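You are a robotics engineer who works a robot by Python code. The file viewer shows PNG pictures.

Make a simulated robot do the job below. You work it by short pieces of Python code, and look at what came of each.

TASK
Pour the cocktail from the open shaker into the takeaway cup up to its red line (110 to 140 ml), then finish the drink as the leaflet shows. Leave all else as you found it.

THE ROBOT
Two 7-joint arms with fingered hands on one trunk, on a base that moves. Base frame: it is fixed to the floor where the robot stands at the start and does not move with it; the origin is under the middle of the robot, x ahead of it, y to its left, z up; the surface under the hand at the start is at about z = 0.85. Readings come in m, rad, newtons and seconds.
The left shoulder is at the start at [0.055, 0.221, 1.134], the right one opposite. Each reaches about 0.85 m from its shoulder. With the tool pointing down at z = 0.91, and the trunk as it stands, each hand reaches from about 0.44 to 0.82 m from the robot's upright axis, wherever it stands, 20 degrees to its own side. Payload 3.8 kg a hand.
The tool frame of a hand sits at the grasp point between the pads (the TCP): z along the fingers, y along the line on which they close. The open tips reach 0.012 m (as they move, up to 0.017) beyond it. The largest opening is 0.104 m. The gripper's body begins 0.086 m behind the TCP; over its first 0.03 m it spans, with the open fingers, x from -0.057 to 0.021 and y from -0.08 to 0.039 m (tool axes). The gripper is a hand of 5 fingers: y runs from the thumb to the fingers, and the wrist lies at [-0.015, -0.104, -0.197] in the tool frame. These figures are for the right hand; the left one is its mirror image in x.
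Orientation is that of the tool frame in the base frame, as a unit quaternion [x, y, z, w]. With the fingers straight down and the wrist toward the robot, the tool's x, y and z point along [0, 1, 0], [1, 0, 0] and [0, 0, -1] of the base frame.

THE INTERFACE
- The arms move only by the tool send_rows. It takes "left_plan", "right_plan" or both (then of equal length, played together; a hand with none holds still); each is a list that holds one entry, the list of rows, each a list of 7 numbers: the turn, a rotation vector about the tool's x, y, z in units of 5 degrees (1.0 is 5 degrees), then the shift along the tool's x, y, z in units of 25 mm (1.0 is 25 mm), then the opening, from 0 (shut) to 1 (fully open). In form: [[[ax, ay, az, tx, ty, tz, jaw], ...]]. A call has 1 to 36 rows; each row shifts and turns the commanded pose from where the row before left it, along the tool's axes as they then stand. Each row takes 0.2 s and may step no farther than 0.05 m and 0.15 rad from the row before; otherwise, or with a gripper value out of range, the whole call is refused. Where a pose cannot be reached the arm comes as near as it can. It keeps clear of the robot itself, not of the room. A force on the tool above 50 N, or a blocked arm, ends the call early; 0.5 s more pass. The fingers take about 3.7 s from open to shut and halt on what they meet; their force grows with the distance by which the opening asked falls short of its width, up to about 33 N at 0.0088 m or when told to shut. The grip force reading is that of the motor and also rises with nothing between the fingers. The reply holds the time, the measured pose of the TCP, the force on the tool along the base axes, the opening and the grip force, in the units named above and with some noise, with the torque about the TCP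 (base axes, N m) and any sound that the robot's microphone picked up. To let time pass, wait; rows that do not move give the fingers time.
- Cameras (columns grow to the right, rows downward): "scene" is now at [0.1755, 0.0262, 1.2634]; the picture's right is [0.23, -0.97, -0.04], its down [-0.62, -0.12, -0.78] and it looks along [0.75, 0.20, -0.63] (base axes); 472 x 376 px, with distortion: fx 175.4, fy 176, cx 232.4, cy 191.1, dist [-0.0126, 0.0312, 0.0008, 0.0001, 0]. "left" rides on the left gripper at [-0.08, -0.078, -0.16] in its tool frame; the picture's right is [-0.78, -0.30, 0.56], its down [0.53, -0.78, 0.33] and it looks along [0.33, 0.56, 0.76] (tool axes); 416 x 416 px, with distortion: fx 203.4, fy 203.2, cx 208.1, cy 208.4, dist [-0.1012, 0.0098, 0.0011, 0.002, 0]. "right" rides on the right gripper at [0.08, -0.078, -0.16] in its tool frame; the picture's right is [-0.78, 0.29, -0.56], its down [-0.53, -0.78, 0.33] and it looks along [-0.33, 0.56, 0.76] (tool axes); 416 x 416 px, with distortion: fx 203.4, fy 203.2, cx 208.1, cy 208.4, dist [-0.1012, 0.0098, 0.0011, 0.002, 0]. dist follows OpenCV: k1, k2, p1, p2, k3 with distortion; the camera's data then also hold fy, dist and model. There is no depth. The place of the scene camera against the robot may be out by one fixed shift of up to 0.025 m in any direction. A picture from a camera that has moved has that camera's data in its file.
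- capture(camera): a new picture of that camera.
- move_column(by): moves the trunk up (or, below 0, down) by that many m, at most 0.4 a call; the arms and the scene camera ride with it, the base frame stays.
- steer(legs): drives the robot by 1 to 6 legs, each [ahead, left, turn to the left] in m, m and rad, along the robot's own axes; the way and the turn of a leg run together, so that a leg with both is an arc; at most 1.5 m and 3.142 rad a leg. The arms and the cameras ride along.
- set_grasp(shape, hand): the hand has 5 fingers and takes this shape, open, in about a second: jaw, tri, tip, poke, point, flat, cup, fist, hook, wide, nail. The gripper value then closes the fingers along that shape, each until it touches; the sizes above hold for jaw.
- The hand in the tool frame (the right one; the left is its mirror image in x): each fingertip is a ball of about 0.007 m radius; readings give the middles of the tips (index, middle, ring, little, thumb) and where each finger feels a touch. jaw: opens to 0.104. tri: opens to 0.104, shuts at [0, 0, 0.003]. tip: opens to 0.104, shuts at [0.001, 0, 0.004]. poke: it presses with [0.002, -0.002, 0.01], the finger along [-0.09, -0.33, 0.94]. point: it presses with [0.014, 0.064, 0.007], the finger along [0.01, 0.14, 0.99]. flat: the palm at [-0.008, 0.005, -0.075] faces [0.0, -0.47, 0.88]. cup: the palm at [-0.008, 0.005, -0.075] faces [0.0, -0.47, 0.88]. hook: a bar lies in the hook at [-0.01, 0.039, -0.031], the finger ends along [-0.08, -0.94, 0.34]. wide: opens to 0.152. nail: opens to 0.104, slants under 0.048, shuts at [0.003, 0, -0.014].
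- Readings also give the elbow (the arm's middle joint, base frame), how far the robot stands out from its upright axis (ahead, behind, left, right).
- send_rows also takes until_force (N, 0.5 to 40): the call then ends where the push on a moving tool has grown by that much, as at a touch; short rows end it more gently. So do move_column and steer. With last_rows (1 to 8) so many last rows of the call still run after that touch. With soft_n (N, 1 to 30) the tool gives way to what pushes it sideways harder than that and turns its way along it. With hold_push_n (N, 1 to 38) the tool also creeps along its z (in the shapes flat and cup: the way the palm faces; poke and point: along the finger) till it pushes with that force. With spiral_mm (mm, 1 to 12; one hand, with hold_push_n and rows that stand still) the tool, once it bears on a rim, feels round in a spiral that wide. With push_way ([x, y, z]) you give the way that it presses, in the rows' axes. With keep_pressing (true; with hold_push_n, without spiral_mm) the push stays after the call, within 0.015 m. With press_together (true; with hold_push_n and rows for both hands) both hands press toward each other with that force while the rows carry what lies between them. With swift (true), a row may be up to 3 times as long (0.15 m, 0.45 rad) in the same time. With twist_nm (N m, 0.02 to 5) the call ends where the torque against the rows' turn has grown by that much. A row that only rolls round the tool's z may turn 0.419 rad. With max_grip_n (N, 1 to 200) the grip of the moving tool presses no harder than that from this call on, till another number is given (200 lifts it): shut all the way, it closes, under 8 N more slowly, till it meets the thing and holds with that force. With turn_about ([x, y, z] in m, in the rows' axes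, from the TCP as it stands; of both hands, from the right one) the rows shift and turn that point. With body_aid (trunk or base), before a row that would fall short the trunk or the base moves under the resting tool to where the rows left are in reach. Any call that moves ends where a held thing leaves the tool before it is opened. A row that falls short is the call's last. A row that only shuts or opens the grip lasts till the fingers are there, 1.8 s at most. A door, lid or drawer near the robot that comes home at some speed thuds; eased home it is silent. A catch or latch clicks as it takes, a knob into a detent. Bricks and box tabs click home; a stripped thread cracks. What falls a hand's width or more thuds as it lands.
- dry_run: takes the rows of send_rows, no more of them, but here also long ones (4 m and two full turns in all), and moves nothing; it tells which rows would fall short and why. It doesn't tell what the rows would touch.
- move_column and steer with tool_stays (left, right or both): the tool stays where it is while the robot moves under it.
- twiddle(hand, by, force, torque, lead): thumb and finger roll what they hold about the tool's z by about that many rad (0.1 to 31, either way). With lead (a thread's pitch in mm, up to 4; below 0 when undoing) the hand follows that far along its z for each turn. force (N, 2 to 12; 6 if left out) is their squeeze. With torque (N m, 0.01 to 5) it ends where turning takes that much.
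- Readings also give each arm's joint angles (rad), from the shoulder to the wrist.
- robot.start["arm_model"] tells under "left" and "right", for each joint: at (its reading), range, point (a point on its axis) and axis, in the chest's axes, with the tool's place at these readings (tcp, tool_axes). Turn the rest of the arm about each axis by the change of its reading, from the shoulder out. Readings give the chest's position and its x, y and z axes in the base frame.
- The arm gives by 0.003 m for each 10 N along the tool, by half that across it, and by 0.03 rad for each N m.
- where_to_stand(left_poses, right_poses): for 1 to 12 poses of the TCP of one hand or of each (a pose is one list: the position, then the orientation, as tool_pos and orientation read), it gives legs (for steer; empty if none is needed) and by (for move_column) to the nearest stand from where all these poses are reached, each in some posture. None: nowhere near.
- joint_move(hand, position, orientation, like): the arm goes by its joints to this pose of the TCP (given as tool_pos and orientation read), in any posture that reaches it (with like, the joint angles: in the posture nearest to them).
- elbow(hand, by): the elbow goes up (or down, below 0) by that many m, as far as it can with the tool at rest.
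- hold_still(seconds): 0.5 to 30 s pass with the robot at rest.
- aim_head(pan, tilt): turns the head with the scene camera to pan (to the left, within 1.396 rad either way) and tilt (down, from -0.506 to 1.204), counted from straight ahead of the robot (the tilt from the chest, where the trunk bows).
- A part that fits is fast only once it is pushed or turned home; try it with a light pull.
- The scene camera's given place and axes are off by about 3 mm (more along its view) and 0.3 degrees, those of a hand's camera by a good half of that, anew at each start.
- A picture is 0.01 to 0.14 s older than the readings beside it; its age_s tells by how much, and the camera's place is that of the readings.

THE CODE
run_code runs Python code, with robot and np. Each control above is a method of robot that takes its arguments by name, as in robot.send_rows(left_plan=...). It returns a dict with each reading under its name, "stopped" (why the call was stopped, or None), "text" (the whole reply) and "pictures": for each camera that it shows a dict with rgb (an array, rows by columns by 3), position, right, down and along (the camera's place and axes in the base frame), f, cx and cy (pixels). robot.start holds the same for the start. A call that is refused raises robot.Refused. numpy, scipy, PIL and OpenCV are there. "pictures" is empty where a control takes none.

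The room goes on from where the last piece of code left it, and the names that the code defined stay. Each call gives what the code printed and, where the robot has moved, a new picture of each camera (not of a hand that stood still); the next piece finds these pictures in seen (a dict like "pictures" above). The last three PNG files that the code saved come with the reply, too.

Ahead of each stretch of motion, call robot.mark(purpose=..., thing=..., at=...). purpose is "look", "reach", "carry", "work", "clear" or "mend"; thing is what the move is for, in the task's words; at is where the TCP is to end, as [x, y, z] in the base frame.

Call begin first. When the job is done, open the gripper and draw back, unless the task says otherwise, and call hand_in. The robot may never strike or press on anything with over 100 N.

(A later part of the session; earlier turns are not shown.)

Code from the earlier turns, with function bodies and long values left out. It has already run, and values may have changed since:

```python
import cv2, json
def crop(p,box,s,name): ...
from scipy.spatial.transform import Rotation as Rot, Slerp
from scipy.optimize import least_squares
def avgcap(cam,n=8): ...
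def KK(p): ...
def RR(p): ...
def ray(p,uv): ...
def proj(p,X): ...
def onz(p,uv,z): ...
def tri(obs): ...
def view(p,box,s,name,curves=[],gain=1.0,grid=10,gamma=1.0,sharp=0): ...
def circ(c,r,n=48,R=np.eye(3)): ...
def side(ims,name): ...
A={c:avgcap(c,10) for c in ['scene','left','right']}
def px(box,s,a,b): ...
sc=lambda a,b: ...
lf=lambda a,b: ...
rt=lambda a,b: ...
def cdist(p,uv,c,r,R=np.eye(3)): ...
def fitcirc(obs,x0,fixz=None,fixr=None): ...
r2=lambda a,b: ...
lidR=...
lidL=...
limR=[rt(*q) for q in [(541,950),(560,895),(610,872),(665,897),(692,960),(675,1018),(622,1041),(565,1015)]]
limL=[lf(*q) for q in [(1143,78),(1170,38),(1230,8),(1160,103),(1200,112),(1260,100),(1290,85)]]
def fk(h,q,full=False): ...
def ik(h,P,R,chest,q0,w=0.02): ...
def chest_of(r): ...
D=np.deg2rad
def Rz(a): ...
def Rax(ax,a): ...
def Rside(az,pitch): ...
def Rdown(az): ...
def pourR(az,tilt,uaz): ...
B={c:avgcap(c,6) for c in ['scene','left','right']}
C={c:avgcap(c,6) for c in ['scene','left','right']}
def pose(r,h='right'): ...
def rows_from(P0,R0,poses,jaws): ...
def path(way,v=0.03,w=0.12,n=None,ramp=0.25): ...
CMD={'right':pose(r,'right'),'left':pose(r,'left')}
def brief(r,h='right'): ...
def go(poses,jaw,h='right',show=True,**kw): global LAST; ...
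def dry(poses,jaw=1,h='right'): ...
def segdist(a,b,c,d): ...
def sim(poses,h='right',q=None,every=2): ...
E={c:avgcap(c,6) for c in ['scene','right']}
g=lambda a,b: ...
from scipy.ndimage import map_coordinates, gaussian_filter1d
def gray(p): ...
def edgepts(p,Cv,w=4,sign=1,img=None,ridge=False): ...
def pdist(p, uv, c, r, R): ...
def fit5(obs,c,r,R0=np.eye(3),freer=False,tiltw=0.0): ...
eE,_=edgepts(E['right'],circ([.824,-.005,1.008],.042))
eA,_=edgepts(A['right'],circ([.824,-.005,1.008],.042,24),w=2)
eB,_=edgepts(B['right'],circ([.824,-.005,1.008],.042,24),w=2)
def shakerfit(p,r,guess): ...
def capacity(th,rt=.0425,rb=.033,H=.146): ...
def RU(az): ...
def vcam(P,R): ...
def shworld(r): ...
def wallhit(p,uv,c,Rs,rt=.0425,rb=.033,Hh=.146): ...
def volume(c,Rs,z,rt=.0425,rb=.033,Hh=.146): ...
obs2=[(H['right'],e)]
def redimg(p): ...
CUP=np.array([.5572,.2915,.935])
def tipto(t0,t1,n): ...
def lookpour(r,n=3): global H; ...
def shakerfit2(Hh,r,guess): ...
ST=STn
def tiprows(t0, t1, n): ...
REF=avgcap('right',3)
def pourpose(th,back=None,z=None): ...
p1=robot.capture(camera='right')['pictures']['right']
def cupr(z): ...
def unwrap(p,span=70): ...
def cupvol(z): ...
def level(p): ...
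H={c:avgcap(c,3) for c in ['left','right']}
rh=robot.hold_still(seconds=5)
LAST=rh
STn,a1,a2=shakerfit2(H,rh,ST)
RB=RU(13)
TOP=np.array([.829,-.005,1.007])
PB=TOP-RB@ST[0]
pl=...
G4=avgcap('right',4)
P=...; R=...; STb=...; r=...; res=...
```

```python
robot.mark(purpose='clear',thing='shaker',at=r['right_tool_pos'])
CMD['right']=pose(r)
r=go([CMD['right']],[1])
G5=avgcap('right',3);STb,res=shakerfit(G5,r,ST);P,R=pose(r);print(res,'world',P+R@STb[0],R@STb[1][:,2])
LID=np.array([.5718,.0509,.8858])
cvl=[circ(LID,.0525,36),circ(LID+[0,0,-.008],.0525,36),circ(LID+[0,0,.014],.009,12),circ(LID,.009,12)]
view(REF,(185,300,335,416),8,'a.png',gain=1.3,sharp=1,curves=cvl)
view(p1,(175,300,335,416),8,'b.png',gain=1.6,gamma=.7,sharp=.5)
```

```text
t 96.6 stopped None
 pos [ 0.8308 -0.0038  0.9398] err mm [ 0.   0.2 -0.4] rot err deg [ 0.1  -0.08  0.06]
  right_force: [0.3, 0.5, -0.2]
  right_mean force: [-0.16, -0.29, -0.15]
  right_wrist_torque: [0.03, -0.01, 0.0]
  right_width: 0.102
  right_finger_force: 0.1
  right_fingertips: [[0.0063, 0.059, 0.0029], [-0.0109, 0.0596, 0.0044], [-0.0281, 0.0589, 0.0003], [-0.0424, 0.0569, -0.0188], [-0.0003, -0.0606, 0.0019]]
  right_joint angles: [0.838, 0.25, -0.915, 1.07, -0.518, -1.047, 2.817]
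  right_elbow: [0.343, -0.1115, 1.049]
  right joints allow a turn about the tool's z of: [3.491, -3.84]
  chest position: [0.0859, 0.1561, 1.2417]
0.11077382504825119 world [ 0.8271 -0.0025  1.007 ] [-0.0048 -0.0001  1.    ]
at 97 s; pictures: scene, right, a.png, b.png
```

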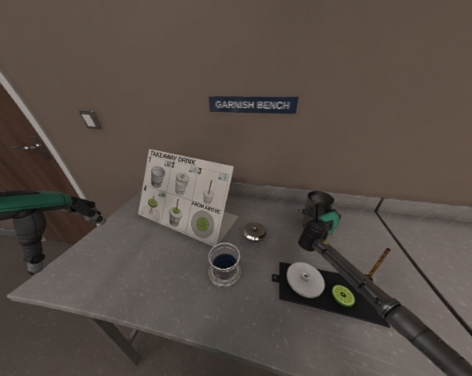

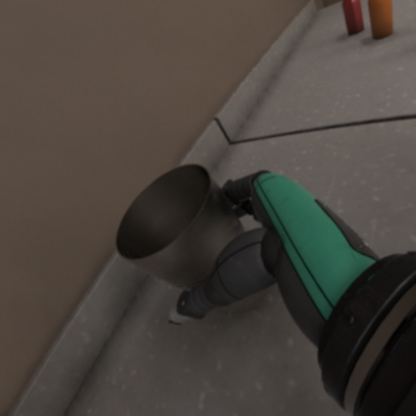

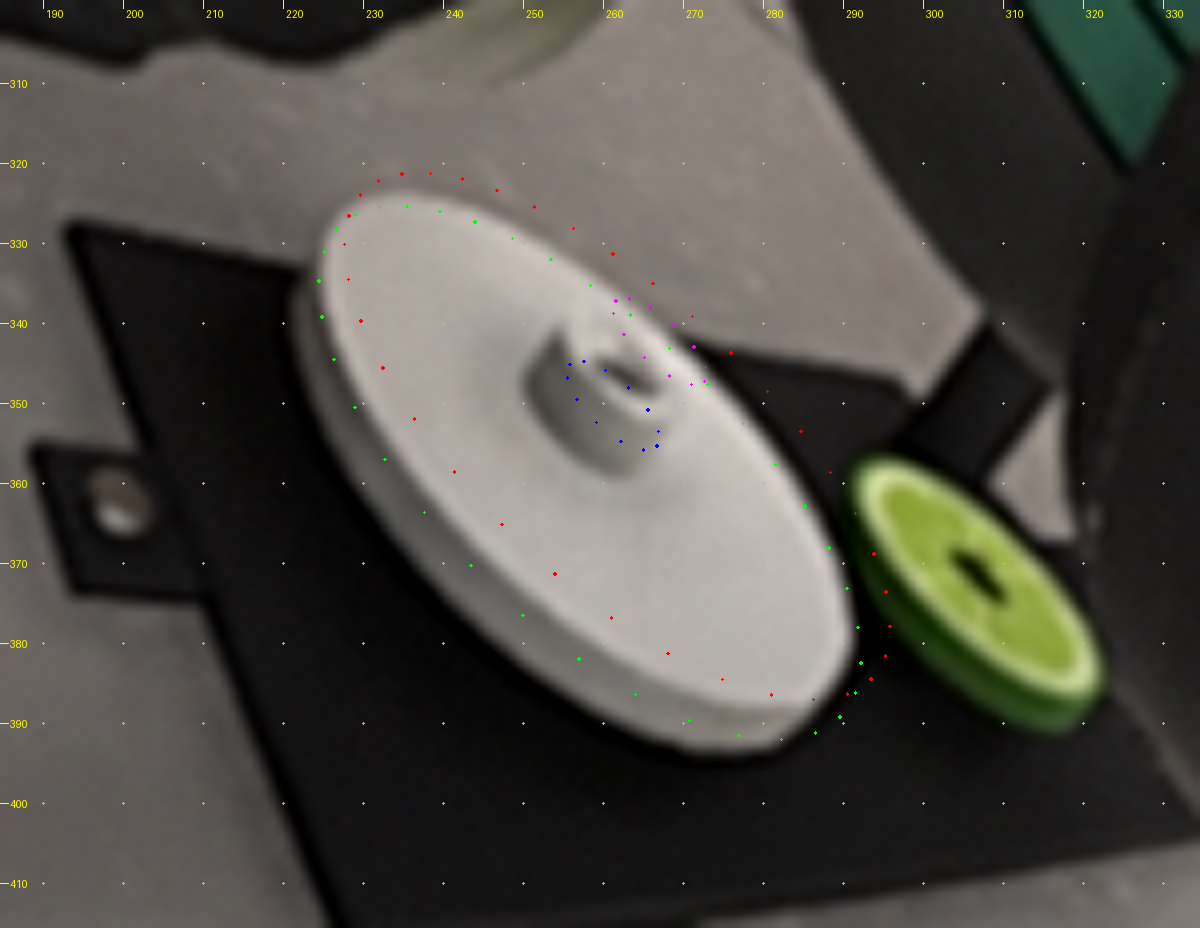

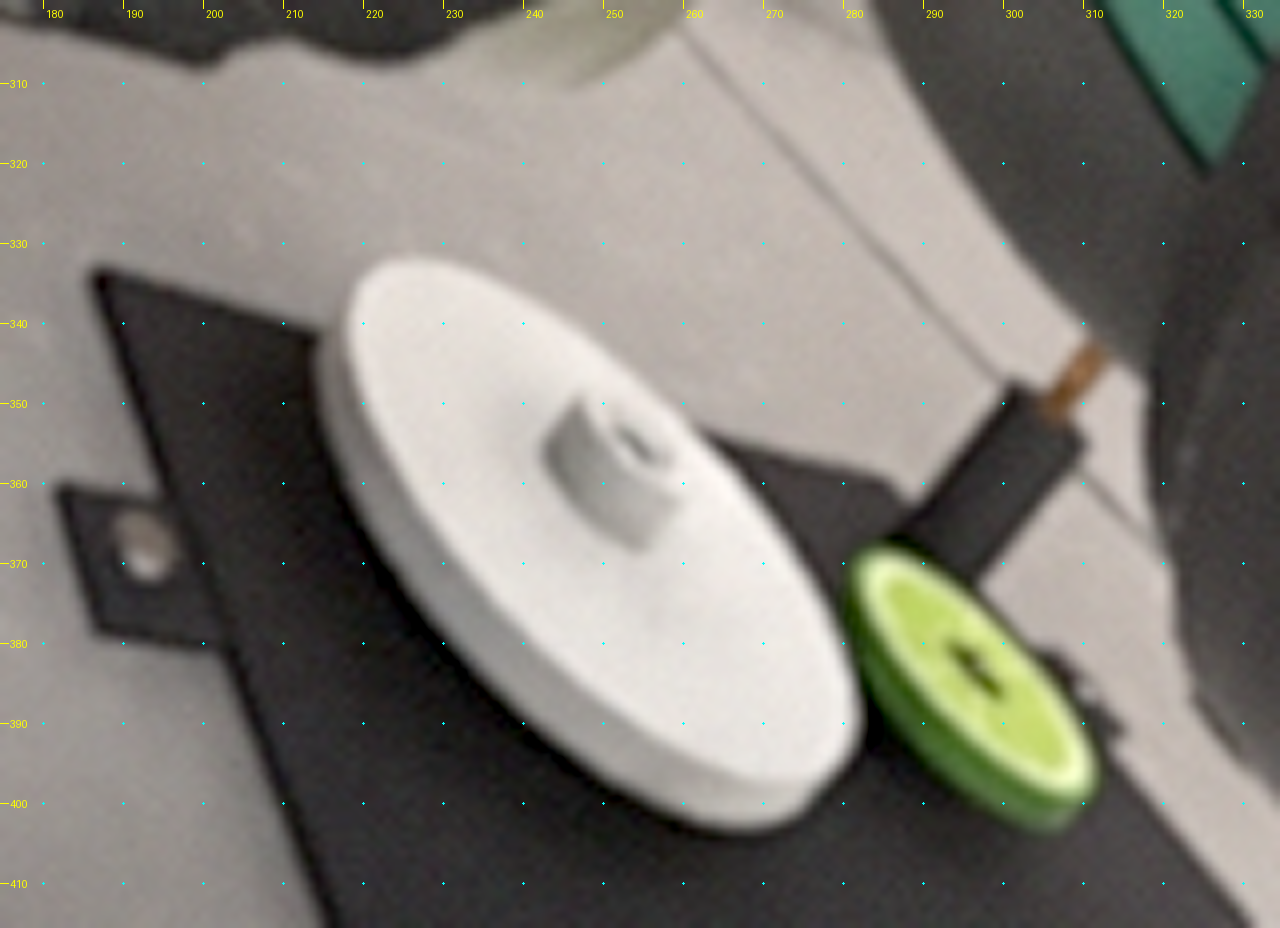

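```python
H40r,H40l=obs2[0][0],obs2[1][0];H55=H
VIEWS={'right':[A['right'],B['right'],C['right'],H40r,REF,p1,H55['right'],E['right']],'left':[A['left'],B['left'],C['left'],H40l],'scene':[A['scene'],B['scene'],C['scene'],E['scene']]}
def corr(p,x):
    q=dict(p);M=RR(p);q['position']=p['position']+M@x[:3]*1e-3;M=M@Rot.from_rotvec(D(x[3:6])).as_matrix();q['right'],q['down'],q['along']=M.T;return q
def refine_edges(p,c,r,ridge,sign=1,n=36,w0=4,img=None):
    c=np.array(c,float)
    for w in (w0,1.5):
        e,st=edgepts(p,circ(c,r,n),w=w,ridge=ridge,sign=sign,img=img)
        Hh,Ww=p['rgb'].shape[:2];m=(st>.4*np.median(st))&(e[:,0]>3)&(e[:,0]<Ww-4)&(e[:,1]>3)&(e[:,1]<Hh-4)
        X=onz(p,e[m],c[2]);s=least_squares(lambda x:np.linalg.norm(X[:,:2]-x[:2],axis=1)-x[2],[c[0],c[1],r],loss='soft_l1',f_scale=5e-4);c[:2]=s.x[:2];r=s.x[2]
    return e[m]
CO=[]
for cam,ps in VIEWS.items():
    for p in ps:
        if p is E['right']:continue
        CO.append((cam,p,'cup',refine_edges(p,[.558,.292,.933] if cam=='right' else CUP,.0452,True,w0=3 if cam=='right' else 2)))
for p,e in((E['right'],eE),(A['right'],eA),(B['right'],eB)):CO.append(('right',p,'shk',e))
CO.append(('scene',C['scene'],'shk',refine_edges(C['scene'],[.828,-.0056,1.007],.043,False,w0=2)))
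PO=[]
def blob(p,uv,rad=3,sign=1):
    im=cv2.GaussianBlur(gray(p),(0,0),.7)*sign;g=np.arange(-rad,rad+.01,.05);U,V=np.meshgrid(uv[0]+g,uv[1]+g)
    v=map_coordinates(im,[V,U],order=3,mode='nearest');k=np.unravel_index(v.argmax(),v.shape);return np.array([U[k],V[k]])
PO+=[('right',A['right'],'lidh',rt(416,729)),('left',A['left'],'lidh',lf(915,168)),('scene',A['scene'],'lidh',sc(760,390)),('right',B['right'],'lidh',px((90,100),7,342,819)),
('right',REF,'lidh',px((185,300),8,627,374)),('right',p1,'lidh',px((175,300),8,636,440)),('scene',C['scene'],'lidh',px((200,150),6,632,751))]
PO+=[('right',A['right'],'lime',rt(617,955)),('scene',A['scene'],'lime',sc(981,484)),('right',B['right'],'lime',px((90,100),7,545,1034)),
('right',REF,'lime',px((185,300),8,979,575)),('right',p1,'lime',px((175,300),8,976,670)),('scene',C['scene'],'lime',px((200,150),6,853,863)),('left',A['left'],'lime',lf(1248,52))]
PO+=[('right',A['right'],'screw',rt(141,634)),('left',A['left'],'screw',lf(718,440)),('scene',A['scene'],'screw',sc(574,431)),('right',B['right'],'screw',px((90,100),7,79,727)),('right',C['right'],'screw',px((80,80),6,374,1181)),
('right',REF,'screw',px((185,300),8,121,501)),('right',p1,'screw',px((175,300),8,145,545)),('right',H40r,'screw',px((0,130),4,1024,792)),('scene',C['scene'],'screw',px((200,150),6,450,766))]
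PO+=[('right',A['right'],'lb',r2(762,495)),('left',A['left'],'lb',lf(66,487)),('scene',A['scene'],'lb',sc(411,119)),('right',C['right'],'lb',px((80,80),6,312,458)),('right',REF,'lb',px((0,150),5,443,386)),('right',H55['right'],'lb',px((0,150),5,524,418)),('scene',C['scene'],'lb',px((200,150),6,231,398))]
PO+=[('right',A['right'],'dot',r2(145,273)),('scene',A['scene'],'dot',sc(122,136)),('left',A['left'],'dot',px((35,0),6,867,703)),('right',H40r,'dot',px((0,130),4,145,574)),('right',H55['right'],'dot',px((0,150),5,17,385)),('scene',C['scene'],'dot',px((200,150),6,12,447))]
PO+=[('right',B['right'],'straw',px((90,100),7,1011,903)),('scene',A['scene'],'straw',sc(1239,125)),('scene',C['scene'],'straw',px((200,150),6,1121,591))]
def bundle(CO,PO,c0,p0):
    cams=['right','left','scene'];cn=list(c0);pn=list(p0)
    vs=[];[vs.append(o[1]) for o in CO+PO if not any(o[1] is v for v in vs)]
    vi=lambda p:[i for i,v in enumerate(vs) if v is p][0]
    pre=[]
    for cam,p,n,e in CO:
        d=ray(p,e)@RR(p);c=np.array(c0[n]);f=lambda ee:np.linalg.norm(onz(p,ee,c[2])[:,:2]-c[:2],axis=1)
        w=1/np.hypot(f(e+[.1,0])-f(e),f(e+[0,.1])-f(e))*.1;pre.append((cams.index(cam),vi(p),cn.index(n),d,w*np.sqrt(6/len(e))/.3))
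    pre2=[(cams.index(cam),vi(p),pn.index(n),ray(p,uv)@RR(p),p['f']/.4) for cam,p,n,uv in PO]
    Ms=[RR(v) for v in vs];a=18+4*len(cn);b=a+3*len(pn)
    def cam(x,k,v):
        y=x[6*k:6*k+6]+x[b+6*v:b+6*v+6];return vs[v]['position']+Ms[v]@y[:3]*1e-3,Ms[v]@Rot.from_rotvec(D(y[3:])).as_matrix()
    def f(x):
        out=[x[:18]/np.r_[[1.7]*3,[.2]*3,[1.7]*3,[.2]*3,[8]*3,[.35]*3],x[b:]/np.tile([.4,.4,.4,.08,.08,.08],len(vs))]
        for k,v,i,d,w in pre:
            o,M=cam(x,k,v);c=np.array(c0[cn[i]])+x[18+4*i:22+4*i]*1e-3;dd=d@M.T;X=o+dd*((c[2]-o[2])/dd[:,2:3]);out.append((np.linalg.norm(X[:,:2]-c[:2],axis=1)-c[3])*w)
        for k,v,i,d,w in pre2:
            o,M=cam(x,k,v);X=(np.array(p0[pn[i]])+x[a+3*i:a+3+3*i]*1e-3-o)@M;out.append((X[:2]/X[2]-d[:2]/d[2])*w)
        return np.concatenate(out)
    s=least_squares(f,np.zeros(b+6*len(vs)),loss='soft_l1',f_scale=1.5,x_scale=1,diff_step=None)
    x=s.x;sd=np.sqrt(np.diag(np.linalg.inv(s.jac.T@s.jac)))
    print('rms',np.sqrt(np.mean(s.fun**2)),'pts rms',np.sqrt(np.mean(s.fun[-2*len(PO):]**2)))
    out={}
    for k,n in enumerate(cams):out[n]=x[6*k:6*k+6];print(n,out[n].round(2),sd[6*k:6*k+6].round(2))
    for i,n in enumerate(cn):out[n]=np.array(c0[n])+x[18+4*i:22+4*i]*1e-3;print(n,out[n],sd[18+4*i:22+4*i].round(2))
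    for i,n in enumerate(pn):out[n]=np.array(p0[n])+x[a+3*i:a+3+3*i]*1e-3;print(n,out[n],sd[a+3*i:a+3*i+3].round(2))
    print('per view max',np.abs(x[b:].reshape(-1,6)).max(0).round(2))
    return out
c0={'cup':[.558,.2915,.934,.0452],'shk':[.828,-.0056,1.007,.043]}
p0={n:tri([(o[1],o[3]) for o in PO if o[2]==n])[0] for n in dict.fromkeys(o[2] for o in PO)}
BA=bundle(CO,PO,c0,p0)
```

```text
rms 0.4056339519160773 pts rms 0.7165668305903469
right [ 0.54  0.33  3.06  0.06  0.16 -0.19] [0.62 0.51 0.83 0.08 0.08 0.08]
left [-0.39  1.26  0.44 -0.06 -0.05 -0.16] [1.01 1.16 1.05 0.13 0.12 0.12]
scene [ 6.25 -1.12  9.96  0.06 -0.    0.03] [1.89 1.86 1.27 0.18 0.16 0.12]
cup [0.5613 0.29   0.9305 0.0455] [0.76 0.61 0.55 0.11]
shk [ 0.8318 -0.008   1.0033  0.0436] [2.3  0.84 1.39 0.42]
lidh [0.5764 0.0488 0.8924] [0.87 0.68 0.95]
lime [ 0.5525 -0.0449  0.8789] [0.84 0.82 0.95]
screw [0.5725 0.1316 0.8567] [0.83 0.62 0.85]
lb [0.8293 0.3026 0.8537] [1.85 0.81 1.2 ]
dot [0.6903 0.4141 0.9105] [1.69 1.16 1.03]
straw [ 0.6019 -0.1103  1.025 ] [2.13 1.68 2.28]
per view max [0.39 0.36 0.61 0.13 0.06 0.07]
at 97 s; pictures: none, as the robot has not moved
```

```python
cr=lambda p:corr(p,BA['right']);cl=lambda p:corr(p,BA['left']);cs=lambda p:corr(p,BA['scene'])
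CUP=BA['cup'][:3].copy();RC=BA['cup'][3]
ob=[(cr(A['right']),np.array(lidR)),(cl(A['left']),np.array(lidL)),
(cr(REF),np.array([px((185,300),8,*q) for q in [(323,260),(345,208),(410,190),(520,228),(760,420),(835,560),(852,640),(820,695),(760,706),(650,678),(500,570),(380,410)]])),
(cr(B['right']),refine_edges(cr(B['right']),[.576,.049,.881],.053,False,sign=-1,w0=2))]
fl=fit5(ob,np.array([.576,.049,.881]),.053,freer=True);print('lid',fl[0],fl[1],fl[2][:,2],fl[3])
LID,RL=fl[0],fl[1]
ob=[(cr(A['right']),np.array(limR)),(cl(A['left']),np.array(limL)),(cr(REF),np.array([px((185,300),8,*q) for q in [(852,480),(880,456),(950,480),(1040,555),(1098,640),(1090,692),(1020,680),(930,612),(872,538)]]))]
fm=fit5(ob,BA['lime'],.0265,freer=True);print('lime',fm[0],fm[1],fm[2][:,2],fm[3])
LIME,RM=fm[0],fm[1]
cvl=[circ(LID,RL,36),circ(LID+[0,0,-.009],RL,36),circ(LID+[0,0,.012],.011,12),circ(LID,.011,12),circ(LIME,RM,24),circ(LIME-[0,0,.008],RM,24),circ(LID+[0,0,.012],.005,8),circ(LIME,.0055,8)]
view(cr(REF),(185,300,335,416),8,'a.png',gain=1.3,sharp=1,curves=cvl)
view(cr(A['right']),(110,165,240,265),9,'b.png',gain=1.3,sharp=1,curves=cvl)
```

```text
lid [0.5771 0.049  0.8815] 0.052237541922706646 [-0.0154 -0.0015  0.9999] 0.30083024331616265
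lime [ 0.5531 -0.0459  0.8791] 0.026796940005336556 [0.0184 0.0372 0.9991] 0.3027996516372829
at 97 s; pictures: a.png, b.png
```

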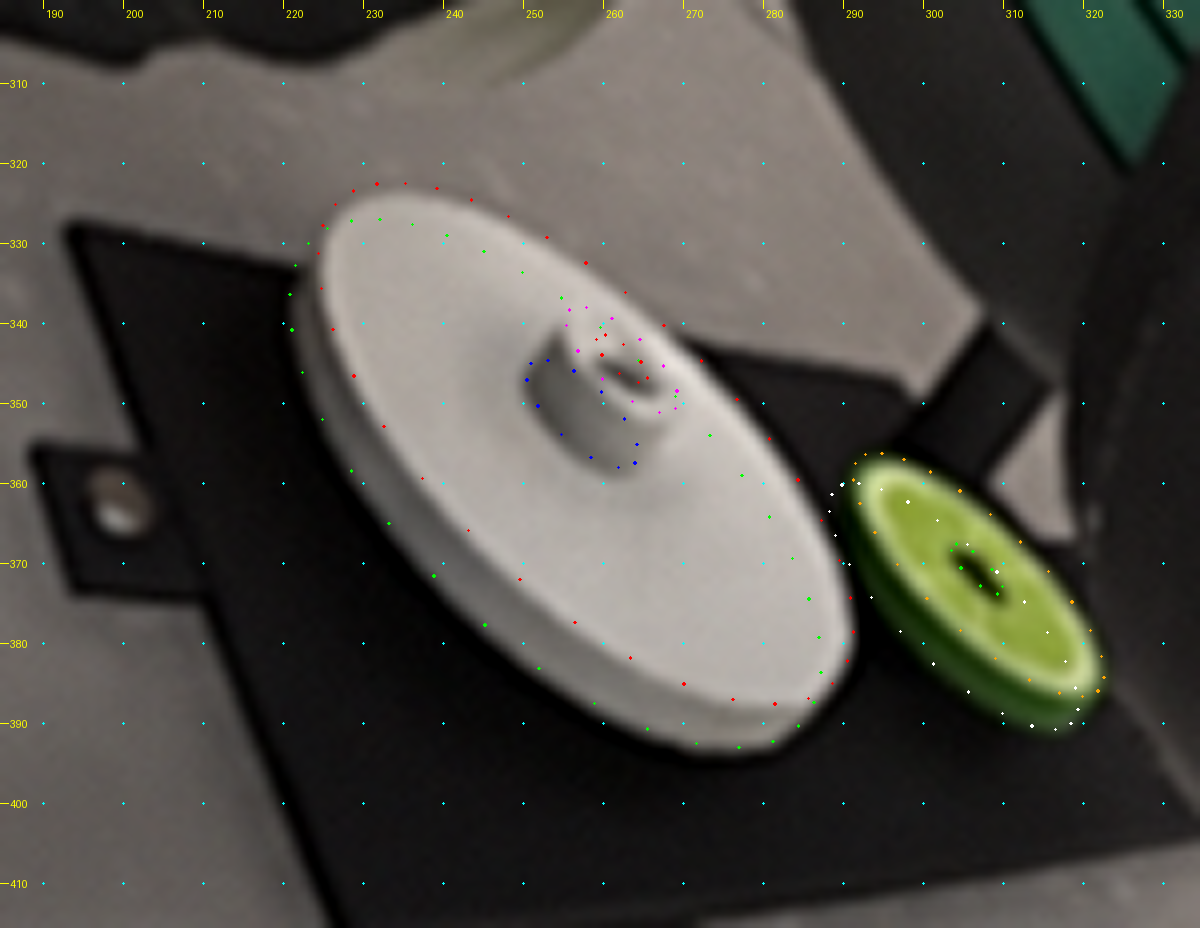

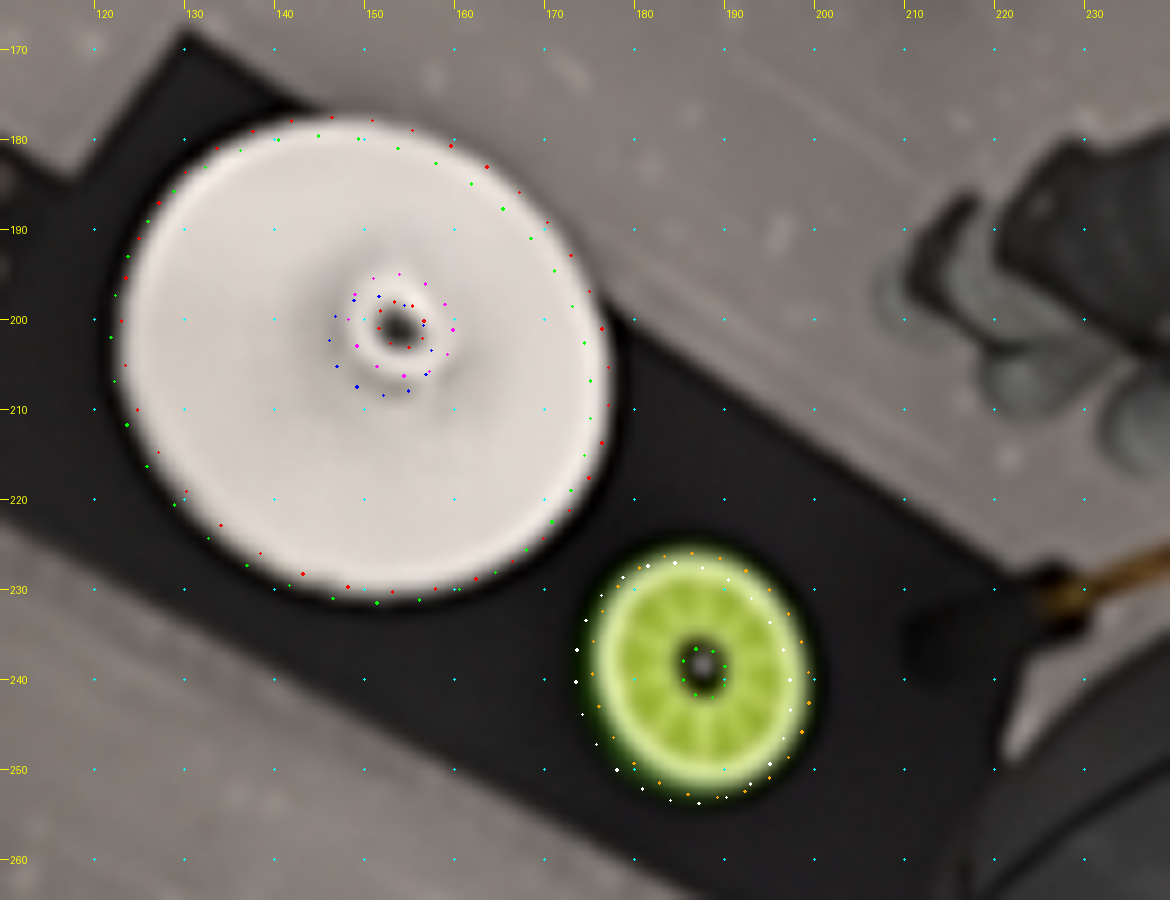

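```python
CMD['right']=pose(LAST);P,R=CMD['right']
AZL=40;RLID=Rdown(AZL)
PL=np.r_[LID[:2]*.5+BA['lidh'][:2]*.5,0]+RLID@[0.0015,0,0]
d13=Rz(13)@[1,0,0]
sl=Slerp([0,1],Rot.from_matrix([R,RLID]))
pl=path([(P,R),(P-d13*.075+[0,0.003,.035],R),(np.array([.66,.035,1.01]),sl(.45).as_matrix()),(np.r_[PL[:2],.935],RLID)],v=.027,w=.125)
print(len(pl),np.abs(np.array(rows_from(P,R,pl,1))).max(0),max(np.linalg.norm(x[:3])*D(5) for x in rows_from(P,R,pl,1)))
dry(pl+[(np.r_[PL[:2],.893],RLID),(np.r_[PL[:2],.99],RLID),(np.r_[CUP[:2],.99],RLID),(np.r_[CUP[:2],.945],RLID)])
sim(pl)
for P_,R_ in pl[:14]:
    T=np.array(LAST['right_fingertips'])@R_.T+P_;print((np.linalg.norm(T[:,:2]-[.830,-.004],axis=1)-.05).min().round(3),end=' ')
```

```text
29 [0.9254 0.5828 1.389  0.1339 0.4864 0.7456 1.    ] 0.15427459714355263
every row is in reach
right fingertips at the last pose, as now bent (base frame): [[0.605, 0.332, 0.941], [0.615, 0.319, 0.94], [0.626, 0.306, 0.944], [0.634, 0.293, 0.963], [0.517, 0.251, 0.942]]
0 [ 0.829 -0.004  0.941] q [ 0.71  0.12 -0.61  1.08 -0.73 -0.96  2.65] e 0.0 mg 0.35 el [ 0.32 -0.08  1.02] wr [0.622 0.054 1.003] straw 0.142
2 [ 0.814 -0.008  0.948] q [ 0.61  0.08 -0.47  1.2  -0.79 -0.95  2.54] e 0.0 mg 0.46 el [ 0.3  -0.07  1.  ] wr [0.608 0.05  1.01 ] straw 0.138
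4 [ 0.787 -0.014  0.962] q [ 0.5   0.08 -0.41  1.39 -0.79 -0.99  2.44] e 0.0 mg 0.48 el [ 0.28 -0.08  0.99] wr [0.58  0.045 1.023] straw 0.118
6 [ 0.754 -0.018  0.976] q [ 0.39  0.11 -0.39  1.59 -0.76 -1.04  2.34] e 0.0 mg 0.51 el [ 0.25 -0.08  0.97] wr [0.547 0.039 1.038] straw 0.097
8 [ 0.725 -0.01   0.989] q [ 0.31  0.17 -0.4   1.76 -0.67 -1.03  2.16] e 0.0 mg 0.57 el [ 0.22 -0.1   0.97] wr [0.514 0.029 1.052] straw 0.084
10 [0.701 0.007 0.999] q [ 0.26  0.27 -0.41  1.91 -0.5  -1.01  1.91] e 0.0 mg 0.61 el [ 0.21 -0.13  0.97] wr [0.489 0.015 1.069] straw 0.082
12 [0.681 0.024 1.007] q [ 0.28  0.42 -0.44  2.01 -0.24 -1.    1.63] e 0.0 mg 0.51 el [ 0.21 -0.17  0.98] wr [ 0.475 -0.004  1.09 ] straw 0.09
14 [0.661 0.035 1.01 ] q [ 0.35  0.58 -0.48  2.07  0.05 -0.99  1.38] e 0.0 mg 0.45 el [ 0.22 -0.21  1.01] wr [ 0.471 -0.024  1.113] straw 0.1
16 [0.642 0.039 1.007] q [ 0.44  0.73 -0.55  2.09  0.32 -0.98  1.14] e 0.0 mg 0.43 el [ 0.24 -0.25  1.04] wr [ 0.473 -0.04   1.131] straw 0.108
18 [0.624 0.043 0.998] q [ 0.53  0.82 -0.63  2.08  0.53 -0.97  0.92] e 0.0 mg 0.43 el [ 0.25 -0.27  1.06] wr [ 0.478 -0.047  1.142] straw 0.115
20 [0.608 0.047 0.984] q [ 0.63  0.87 -0.72  2.06  0.71 -0.99  0.7 ] e 0.0 mg 0.45 el [ 0.26 -0.27  1.08] wr [ 0.485 -0.047  1.146] straw 0.122
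22 [0.593 0.049 0.966] q [ 0.71  0.88 -0.81  2.03  0.83 -1.02  0.5 ] e 0.0 mg 0.49 el [ 0.27 -0.28  1.09] wr [ 0.493 -0.042  1.144] straw 0.128
24 [0.583 0.05  0.949] q [ 0.78  0.88 -0.9   1.99  0.91 -1.04  0.36] e 0.0 mg 0.52 el [ 0.28 -0.27  1.1 ] wr [ 0.499 -0.036  1.138] straw 0.132
26 [0.578 0.05  0.939] q [ 0.83  0.88 -0.96  1.97  0.95 -1.06  0.28] e 0.0 mg 0.54 el [ 0.28 -0.27  1.1 ] wr [ 0.504 -0.031  1.134] straw 0.135
28 [0.576 0.05  0.935] q [ 0.86  0.88 -1.    1.96  0.97 -1.05  0.26] e 0.0 mg 0.55 el [ 0.29 -0.27  1.11] wr [ 0.505 -0.029  1.132] straw 0.136
0.009 0.009 0.011 0.014 0.022 0.031 0.04 0.046 0.049 0.05 0.05 0.051 0.054 0.06
at 97 s; pictures: scene
```

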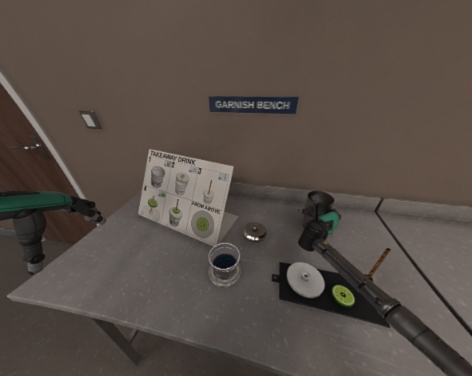

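```python
AZL=25;RLID=Rdown(AZL)
PL=np.r_[LID[:2]*.5+BA['lidh'][:2]*.5,0]+RLID@[0.0015,0,0]
sl=Slerp([0,1],Rot.from_matrix([R,RLID]))
pl=path([(P,R),(P-d13*.07+[0,0.005,.045],R),(np.array([.665,.07,1.015]),sl(.4).as_matrix()),(np.r_[PL[:2],.93],RLID)],v=.027,w=.115)
mx=max(np.linalg.norm(x[:3])*D(5) for x in rows_from(P,R,pl,1));print(len(pl),mx)
dry(pl+[(np.r_[PL[:2],.893],RLID),(np.r_[PL[:2],.99],RLID),(np.r_[CUP[:2],.99],Rdown(40)),(np.r_[CUP[:2],.945],Rdown(40))])
sim(pl)
jaws=np.interp(np.arange(len(pl)),[8,len(pl)-4],[1,.40])
if mx<.148:
    robot.mark(purpose='reach',thing='lid',at=[PL[0],PL[1],.894])
    r=go(pl,jaws)
    J={c:avgcap(c,5) for c in ['scene','right']}
    P,R=pose(r);tips=np.array(r['right_fingertips'])@R.T+P
    view(cr(J['right']),(110,170,280,360),6,'a.png',gain=1.3,sharp=1,curves=cvl[:4]+[tips])
    view(cs(J['scene']),(260,220,360,320),9,'b.png',gain=1.3,sharp=1,curves=cvl[:4]+[tips])
```

```text
28 0.1454235771595498
every row is in reach
right fingertips at the last pose, as now bent (base frame): [[0.605, 0.333, 0.941], [0.615, 0.319, 0.94], [0.626, 0.306, 0.944], [0.634, 0.294, 0.963], [0.517, 0.252, 0.942]]
0 [ 0.829 -0.004  0.941] q [ 0.71  0.12 -0.61  1.09 -0.73 -0.96  2.65] e 0.0 mg 0.35 el [ 0.32 -0.08  1.02] wr [0.622 0.054 1.003] straw 0.141
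2 [ 0.815 -0.008  0.951] q [ 0.61  0.08 -0.47  1.21 -0.78 -0.95  2.53] e 0.0 mg 0.47 el [ 0.3  -0.07  1.01] wr [0.608 0.05  1.013] straw 0.138
4 [ 0.788 -0.013  0.97 ] q [ 0.51  0.08 -0.42  1.4  -0.77 -1.01  2.43] e 0.0 mg 0.48 el [ 0.28 -0.08  0.99] wr [0.582 0.047 1.032] straw 0.12
6 [ 0.755 -0.014  0.988] q [ 0.41  0.11 -0.4   1.6  -0.74 -1.06  2.31] e 0.0 mg 0.51 el [ 0.25 -0.08  0.98] wr [0.548 0.042 1.05 ] straw 0.101
8 [0.724 0.008 1.   ] q [ 0.34  0.16 -0.44  1.78 -0.65 -1.1   2.12] e 0.0 mg 0.56 el [ 0.23 -0.1   0.97] wr [0.514 0.045 1.068] straw 0.099
10 [0.697 0.042 1.01 ] q [ 0.33  0.23 -0.5   1.91 -0.51 -1.14  1.88] e 0.0 mg 0.6 el [ 0.23 -0.12  0.97] wr [0.487 0.05  1.088] straw 0.116
12 [0.673 0.067 1.015] q [ 0.37  0.33 -0.55  2.   -0.3  -1.18  1.61] e 0.0 mg 0.51 el [ 0.24 -0.14  0.98] wr [0.472 0.045 1.111] straw 0.134
14 [0.652 0.07  1.014] q [ 0.42  0.46 -0.56  2.07 -0.05 -1.2   1.37] e 0.0 mg 0.44 el [ 0.25 -0.18  1.  ] wr [0.467 0.025 1.131] straw 0.138
16 [0.632 0.069 1.007] q [ 0.48  0.58 -0.6   2.1   0.17 -1.22  1.19] e 0.0 mg 0.41 el [ 0.25 -0.21  1.02] wr [0.465 0.01  1.143] straw 0.14
18 [0.614 0.068 0.994] q [ 0.56  0.68 -0.67  2.11  0.35 -1.21  1.05] e 0.0 mg 0.4 el [ 0.26 -0.23  1.04] wr [0.467 0.001 1.148] straw 0.142
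20 [0.598 0.064 0.975] q [ 0.64  0.76 -0.77  2.09  0.51 -1.2   0.9 ] e 0.0 mg 0.42 el [ 0.27 -0.25  1.06] wr [ 0.472 -0.004  1.147] straw 0.143
22 [0.586 0.059 0.955] q [ 0.72  0.81 -0.87  2.06  0.62 -1.18  0.76] e 0.0 mg 0.45 el [ 0.28 -0.26  1.08] wr [ 0.478 -0.007  1.14 ] straw 0.143
24 [0.58  0.054 0.939] q [ 0.79  0.84 -0.95  2.03  0.69 -1.16  0.66] e 0.0 mg 0.48 el [ 0.28 -0.27  1.09] wr [ 0.484 -0.007  1.132] straw 0.142
26 [0.577 0.051 0.931] q [ 0.84  0.85 -1.02  2.02  0.73 -1.15  0.62] e 0.0 mg 0.5 el [ 0.29 -0.27  1.1 ] wr [ 0.487 -0.007  1.128] straw 0.142
27 [0.576 0.05  0.93 ] q [ 0.87  0.86 -1.05  2.01  0.74 -1.14  0.63] e 0.0 mg 0.5 el [ 0.29 -0.27  1.11] wr [ 0.488 -0.007  1.127] straw 0.142
t 102.5 stopped None
 pos [0.5763 0.0504 0.9301] err mm [0.2 0.1 0.1] rot err deg [-0.13  0.22 -0.35]
  right_force: [1.1, -0.5, 0.0]
  right_wrist_torque: [0.0, 0.01, 0.03]
  right_width: 0.0412
  right_finger_force: 0.2
  right_fingertips: [[0.0057, 0.0287, 0.0037], [-0.0109, 0.0286, 0.004], [-0.027, 0.0289, 0.0003], [-0.0419, 0.0304, -0.0117], [-0.0001, -0.029, 0.0036]]
  right_joint angles: [1.051, 0.909, -1.264, 2.009, 0.785, -1.065, 0.724]
  right_elbow: [0.302, -0.2778, 1.1386]
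  right joints allow a turn about the tool's z of: [2.269, -3.316]
  chest position: [0.0851, 0.1573, 1.2425]
at 103 s; pictures: scene, right, a.png, b.png
```

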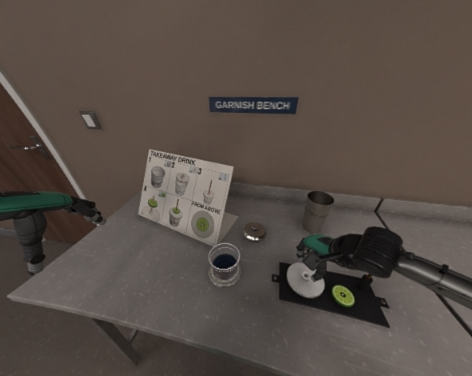

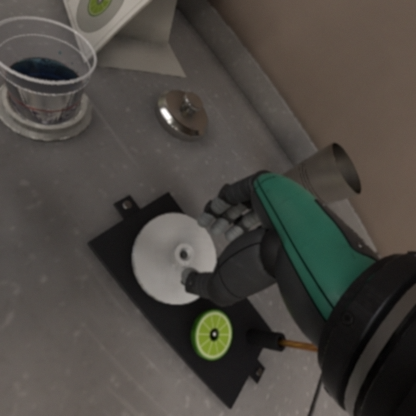

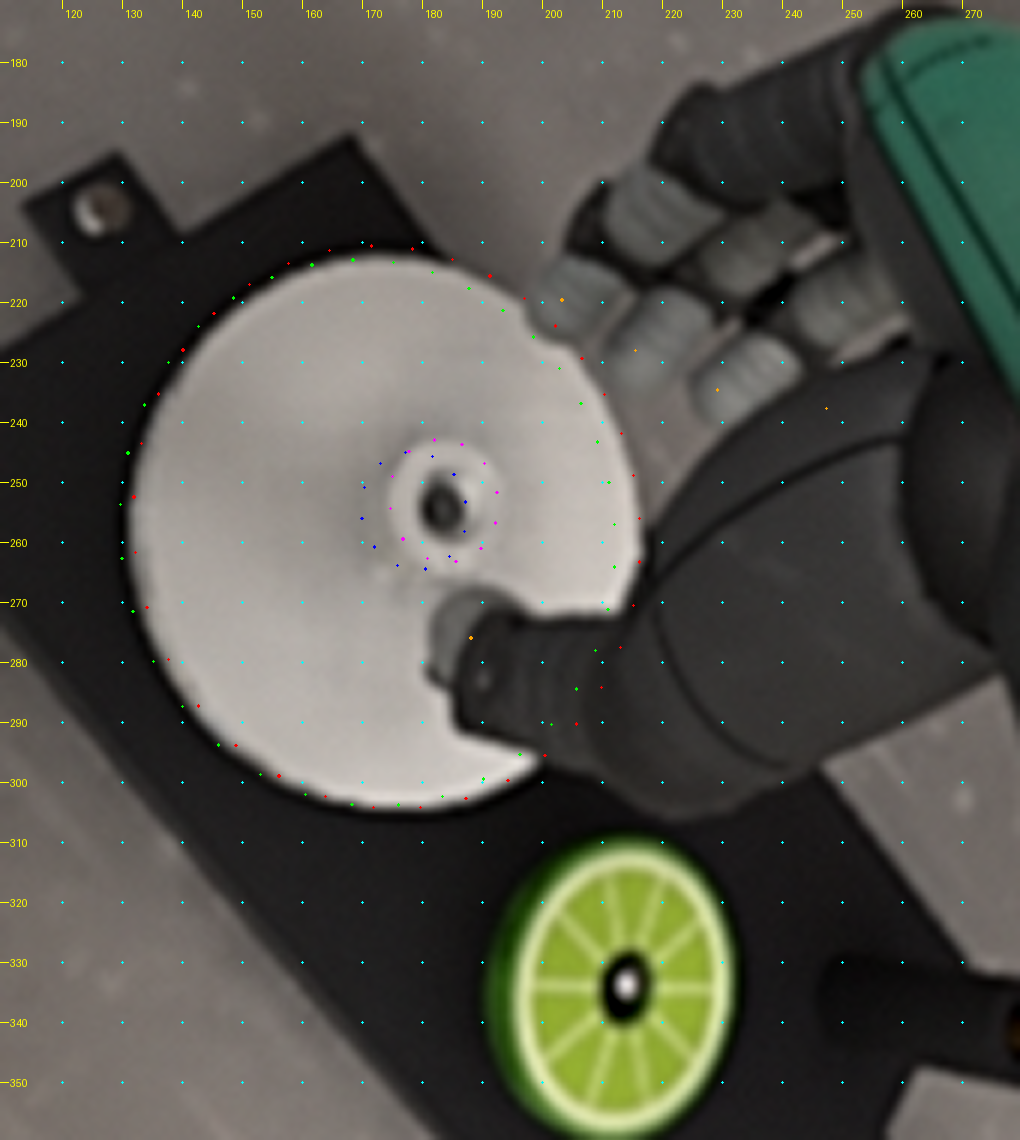

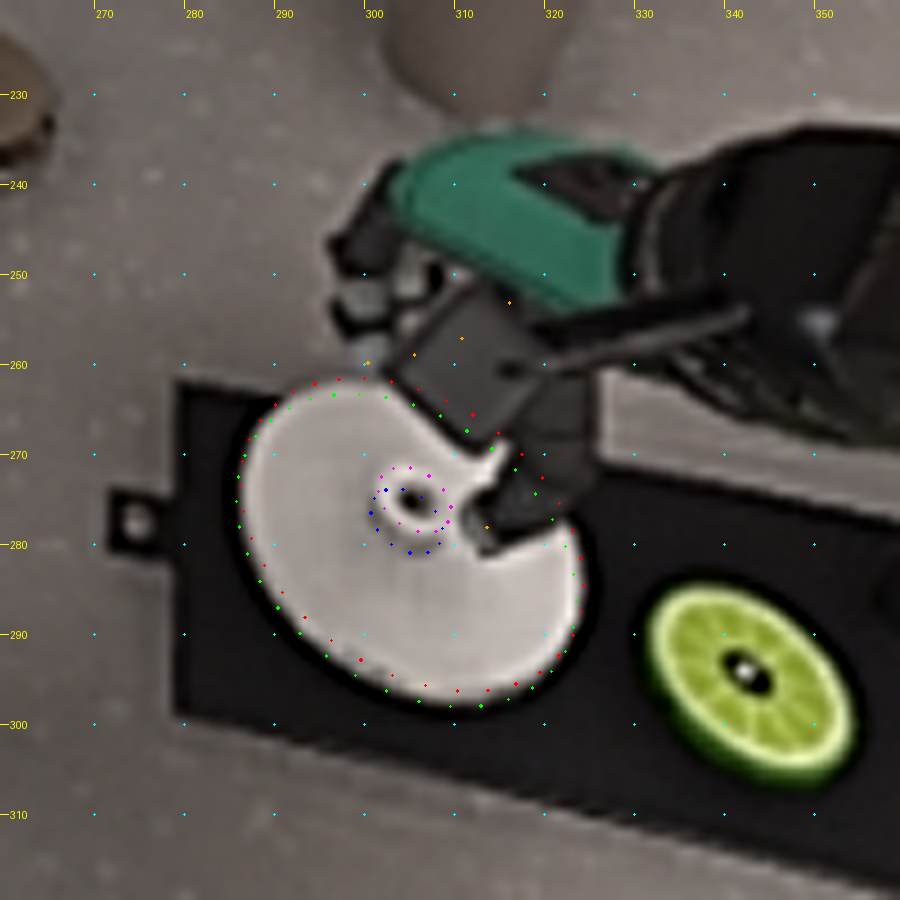

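```python
j=lambda a,b:px((110,170),6,a,b)
PO+=[('right',J['right'],'lidh',j(442,510)),('right',J['right'],'lime',j(626,989)),('right',J['right'],'screw',j(102,208))]
CO.append(('right',J['right'],'cup',refine_edges(cr(J['right']),CUP,RC,True,w0=3)))
BA=bundle(CO,PO,c0,p0);CUP=BA['cup'][:3].copy()
LH=onz(cr(J['right']),j(442,510),BA['lidh'][2]);print(LH)
PL=np.r_[(LH[:2]+BA['lidh'][:2])/2,BA['lidh'][2]+.0015]+RLID@[0.0015,0,0];print(PL)
CMD['right']=pose(LAST)
robot.mark(purpose='reach',thing='lid',at=PL.tolist())
pl=path([CMD['right'],(PL,RLID)],n=7)
r=go(pl,np.interp(range(7),[0,4],[.39,.29]),until_force=3)
K=avgcap('right',3)
P,R=pose(r);tips=np.array(r['right_fingertips'])@R.T+P
view(cr(K),(130,170,290,330),7,'a.png',gain=1.3,sharp=1,curves=cvl[:4]+[tips])
```

```text
rms 0.4091204817688773 pts rms 0.7381828636287939
right [ 0.73  0.28  3.38  0.08  0.14 -0.17] [0.52 0.47 0.74 0.07 0.08 0.08]
left [-0.37  1.03  0.41 -0.05 -0.04 -0.17] [1.   1.09 1.02 0.13 0.12 0.12]
scene [ 6.68 -1.46 10.04  0.04 -0.02  0.03] [1.85 1.85 1.22 0.18 0.16 0.12]
cup [0.5615 0.2897 0.9306 0.0455] [0.65 0.54 0.5  0.1 ]
shk [ 0.8319 -0.0082  1.0033  0.0436] [2.27 0.82 1.39 0.41]
lidh [0.5765 0.0486 0.8926] [0.71 0.59 0.89]
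lime [ 0.553  -0.0454  0.8789] [0.69 0.76 0.89]
screw [0.5727 0.1315 0.857 ] [0.66 0.54 0.75]
lb [0.8294 0.3024 0.8539] [1.76 0.73 1.18]
dot [0.6905 0.4138 0.9106] [1.6  1.1  1.01]
straw [ 0.602  -0.1105  1.0251] [2.13 1.66 2.28]
per view max [0.41 0.4  0.62 0.15 0.06 0.07]
[0.5762 0.048  0.8926]
[0.5757 0.0496 0.8941]
t 104.6 stopped None
 pos [0.5764 0.0489 0.8945] err mm [ 0.7 -0.7  0.4] rot err deg [-0.12 -0.19  0.16]
  right_force: [1.1, -0.3, 0.1]
  right_wrist_torque: [-0.01, -0.02, 0.03]
  right_width: 0.0316
  right_finger_force: 0.1
  right_fingertips: [[0.0057, 0.0211, 0.0042], [-0.0103, 0.0216, 0.0037], [-0.0272, 0.0233, 0.0001], [-0.0441, 0.0248, -0.0119], [-0.0005, -0.023, 0.0027]]
  right_joint angles: [0.988, 0.897, -1.288, 1.963, 0.71, -0.988, 0.728]
  right_elbow: [0.2964, -0.2747, 1.1253]
  right joints allow a turn about the tool's z of: [2.443, -3.316]
  chest position: [0.0852, 0.1574, 1.2425]
at 105 s; pictures: scene, right, a.png
```

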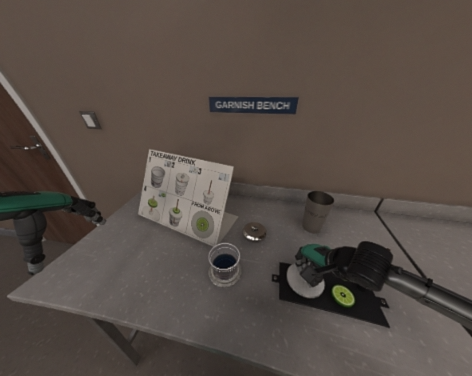

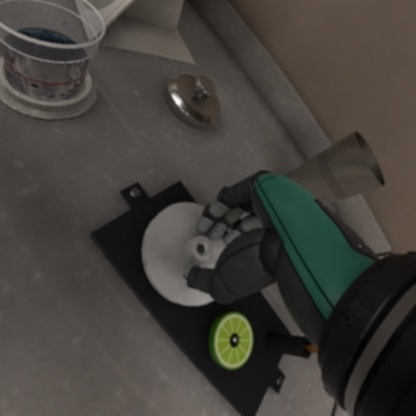

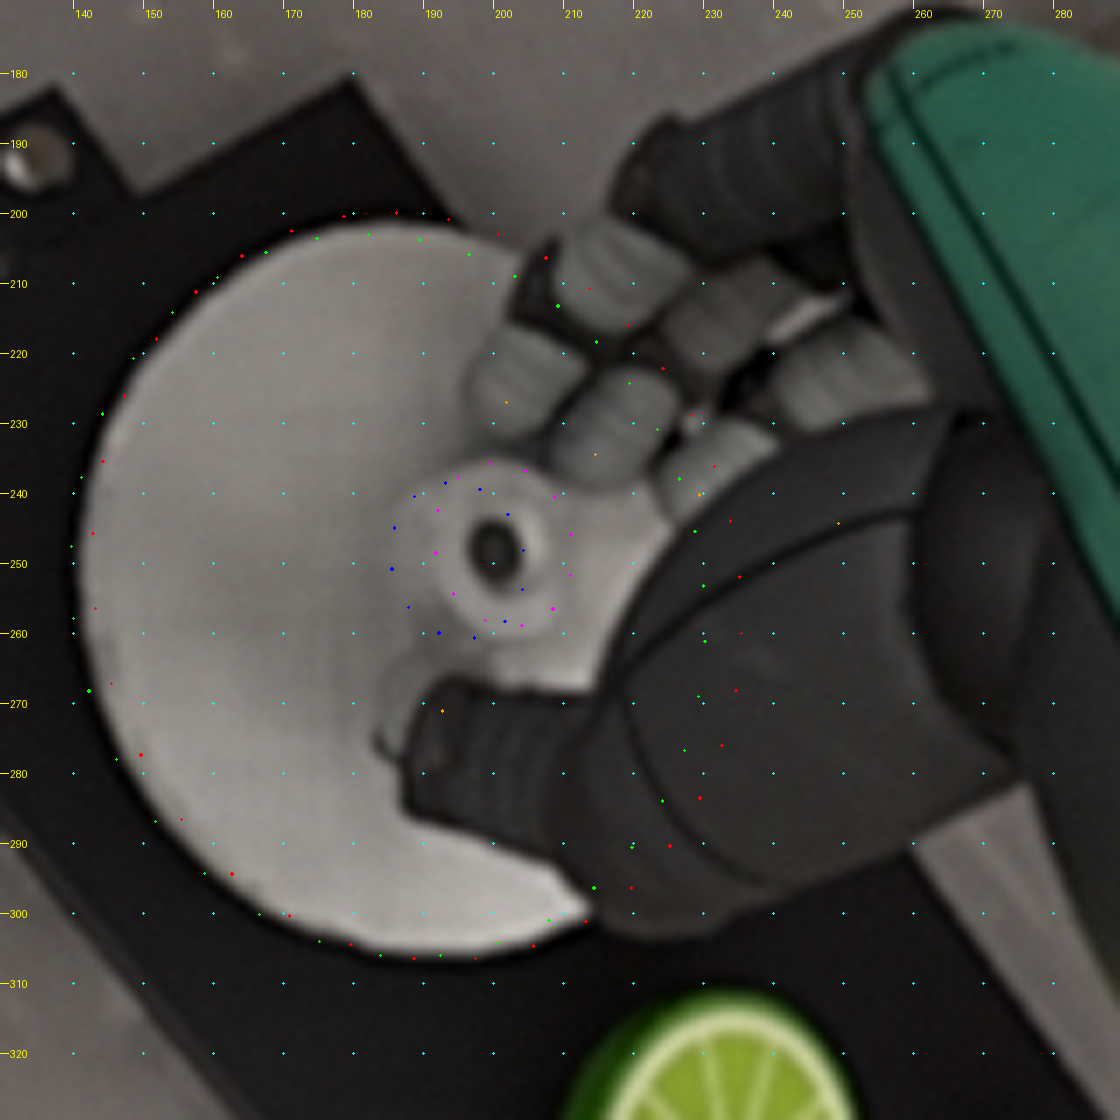

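```python
CMD['right']=pose(LAST);P,R=CMD['right']
robot.mark(purpose='reach',thing='lid',at=[PL[0],PL[1],.892])
r=go([(np.r_[PL[:2],P[2]-d],R) for d in (.001,.002,.003)],.29,until_force=1.5)
CMD['right']=pose(r)
r=go([CMD['right']]*2,0,max_grip_n=16)
K=avgcap('right',3)
P,R=pose(r);tips=np.array(r['right_fingertips'])@R.T+P
view(cr(K),(130,170,290,330),7,'a.png',gain=1.3,sharp=1,curves=cvl[:4]+[tips])
```

```text
t 106.1 stopped stopped in row 3 (right hand): the force on the tool changed by as much as was asked; the commanded pose now lies on the row's line, as far along as the tool got
 pos [0.5756 0.0507 0.8909] err mm [-0.1  1.1 -0.6] rot err deg [0. 0. 0.]
  right_force: [0.5, -0.4, 1.9]
  right_wrist_torque: [-0.01, -0.03, 0.05]
  right_width: 0.0321
  right_finger_force: 0.1
  right_fingertips: [[0.0057, 0.0211, 0.0042], [-0.0103, 0.0216, 0.0037], [-0.0272, 0.0233, 0.0001], [-0.0441, 0.0248, -0.0119], [-0.0005, -0.023, 0.0027]]
  right_touch: [[0.0104, 0.0233, 0.0118], -, -, -, [0.004, -0.0267, 0.0126]]
  right_joint angles: [0.981, 0.89, -1.292, 1.958, 0.7, -0.984, 0.733]
  right_elbow: [0.2941, -0.2726, 1.123]
  right joints allow a turn about the tool's z of: [2.443, -3.316]
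  chest position: [0.0851, 0.1574, 1.2425]
  stopped in row 3 (right hand): the force on the tool changed by as much as was asked; the commanded pose now lies on the row's line, as far along as the tool got
t 107.9 stopped None
 pos [0.5758 0.0506 0.891 ] err mm [ 0.2 -0.1  0.1] rot err deg [ 0.04 -0.16  0.  ]
  right_force: [0.3, 0.2, 1.7]
  right_mean force: [-0.2, 0.08, 1.4]
  right_wrist_torque: [0.0, -0.03, 0.0]
  right_width: 0.0157
  right_finger_force: 11.1
  right_fingertips: [[0.0057, 0.0143, 0.0043], [-0.0111, 0.0185, 0.004], [-0.0275, 0.0106, -0.0002], [-0.0431, 0.013, -0.0112], [0.0009, -0.0143, 0.0037]]
  right_touch: [[0.0047, 0.012, 0.0057], [-0.0097, 0.0129, 0.0041], -, -, [-0.0011, -0.0096, 0.0028]]
  right_joint angles: [0.981, 0.89, -1.292, 1.958, 0.698, -0.984, 0.733]
  right_elbow: [0.2941, -0.2726, 1.123]
  right joints allow a turn about the tool's z of: [2.443, -3.316]
  chest position: [0.0851, 0.1573, 1.2425]
at 108 s; pictures: scene, right, a.png
```

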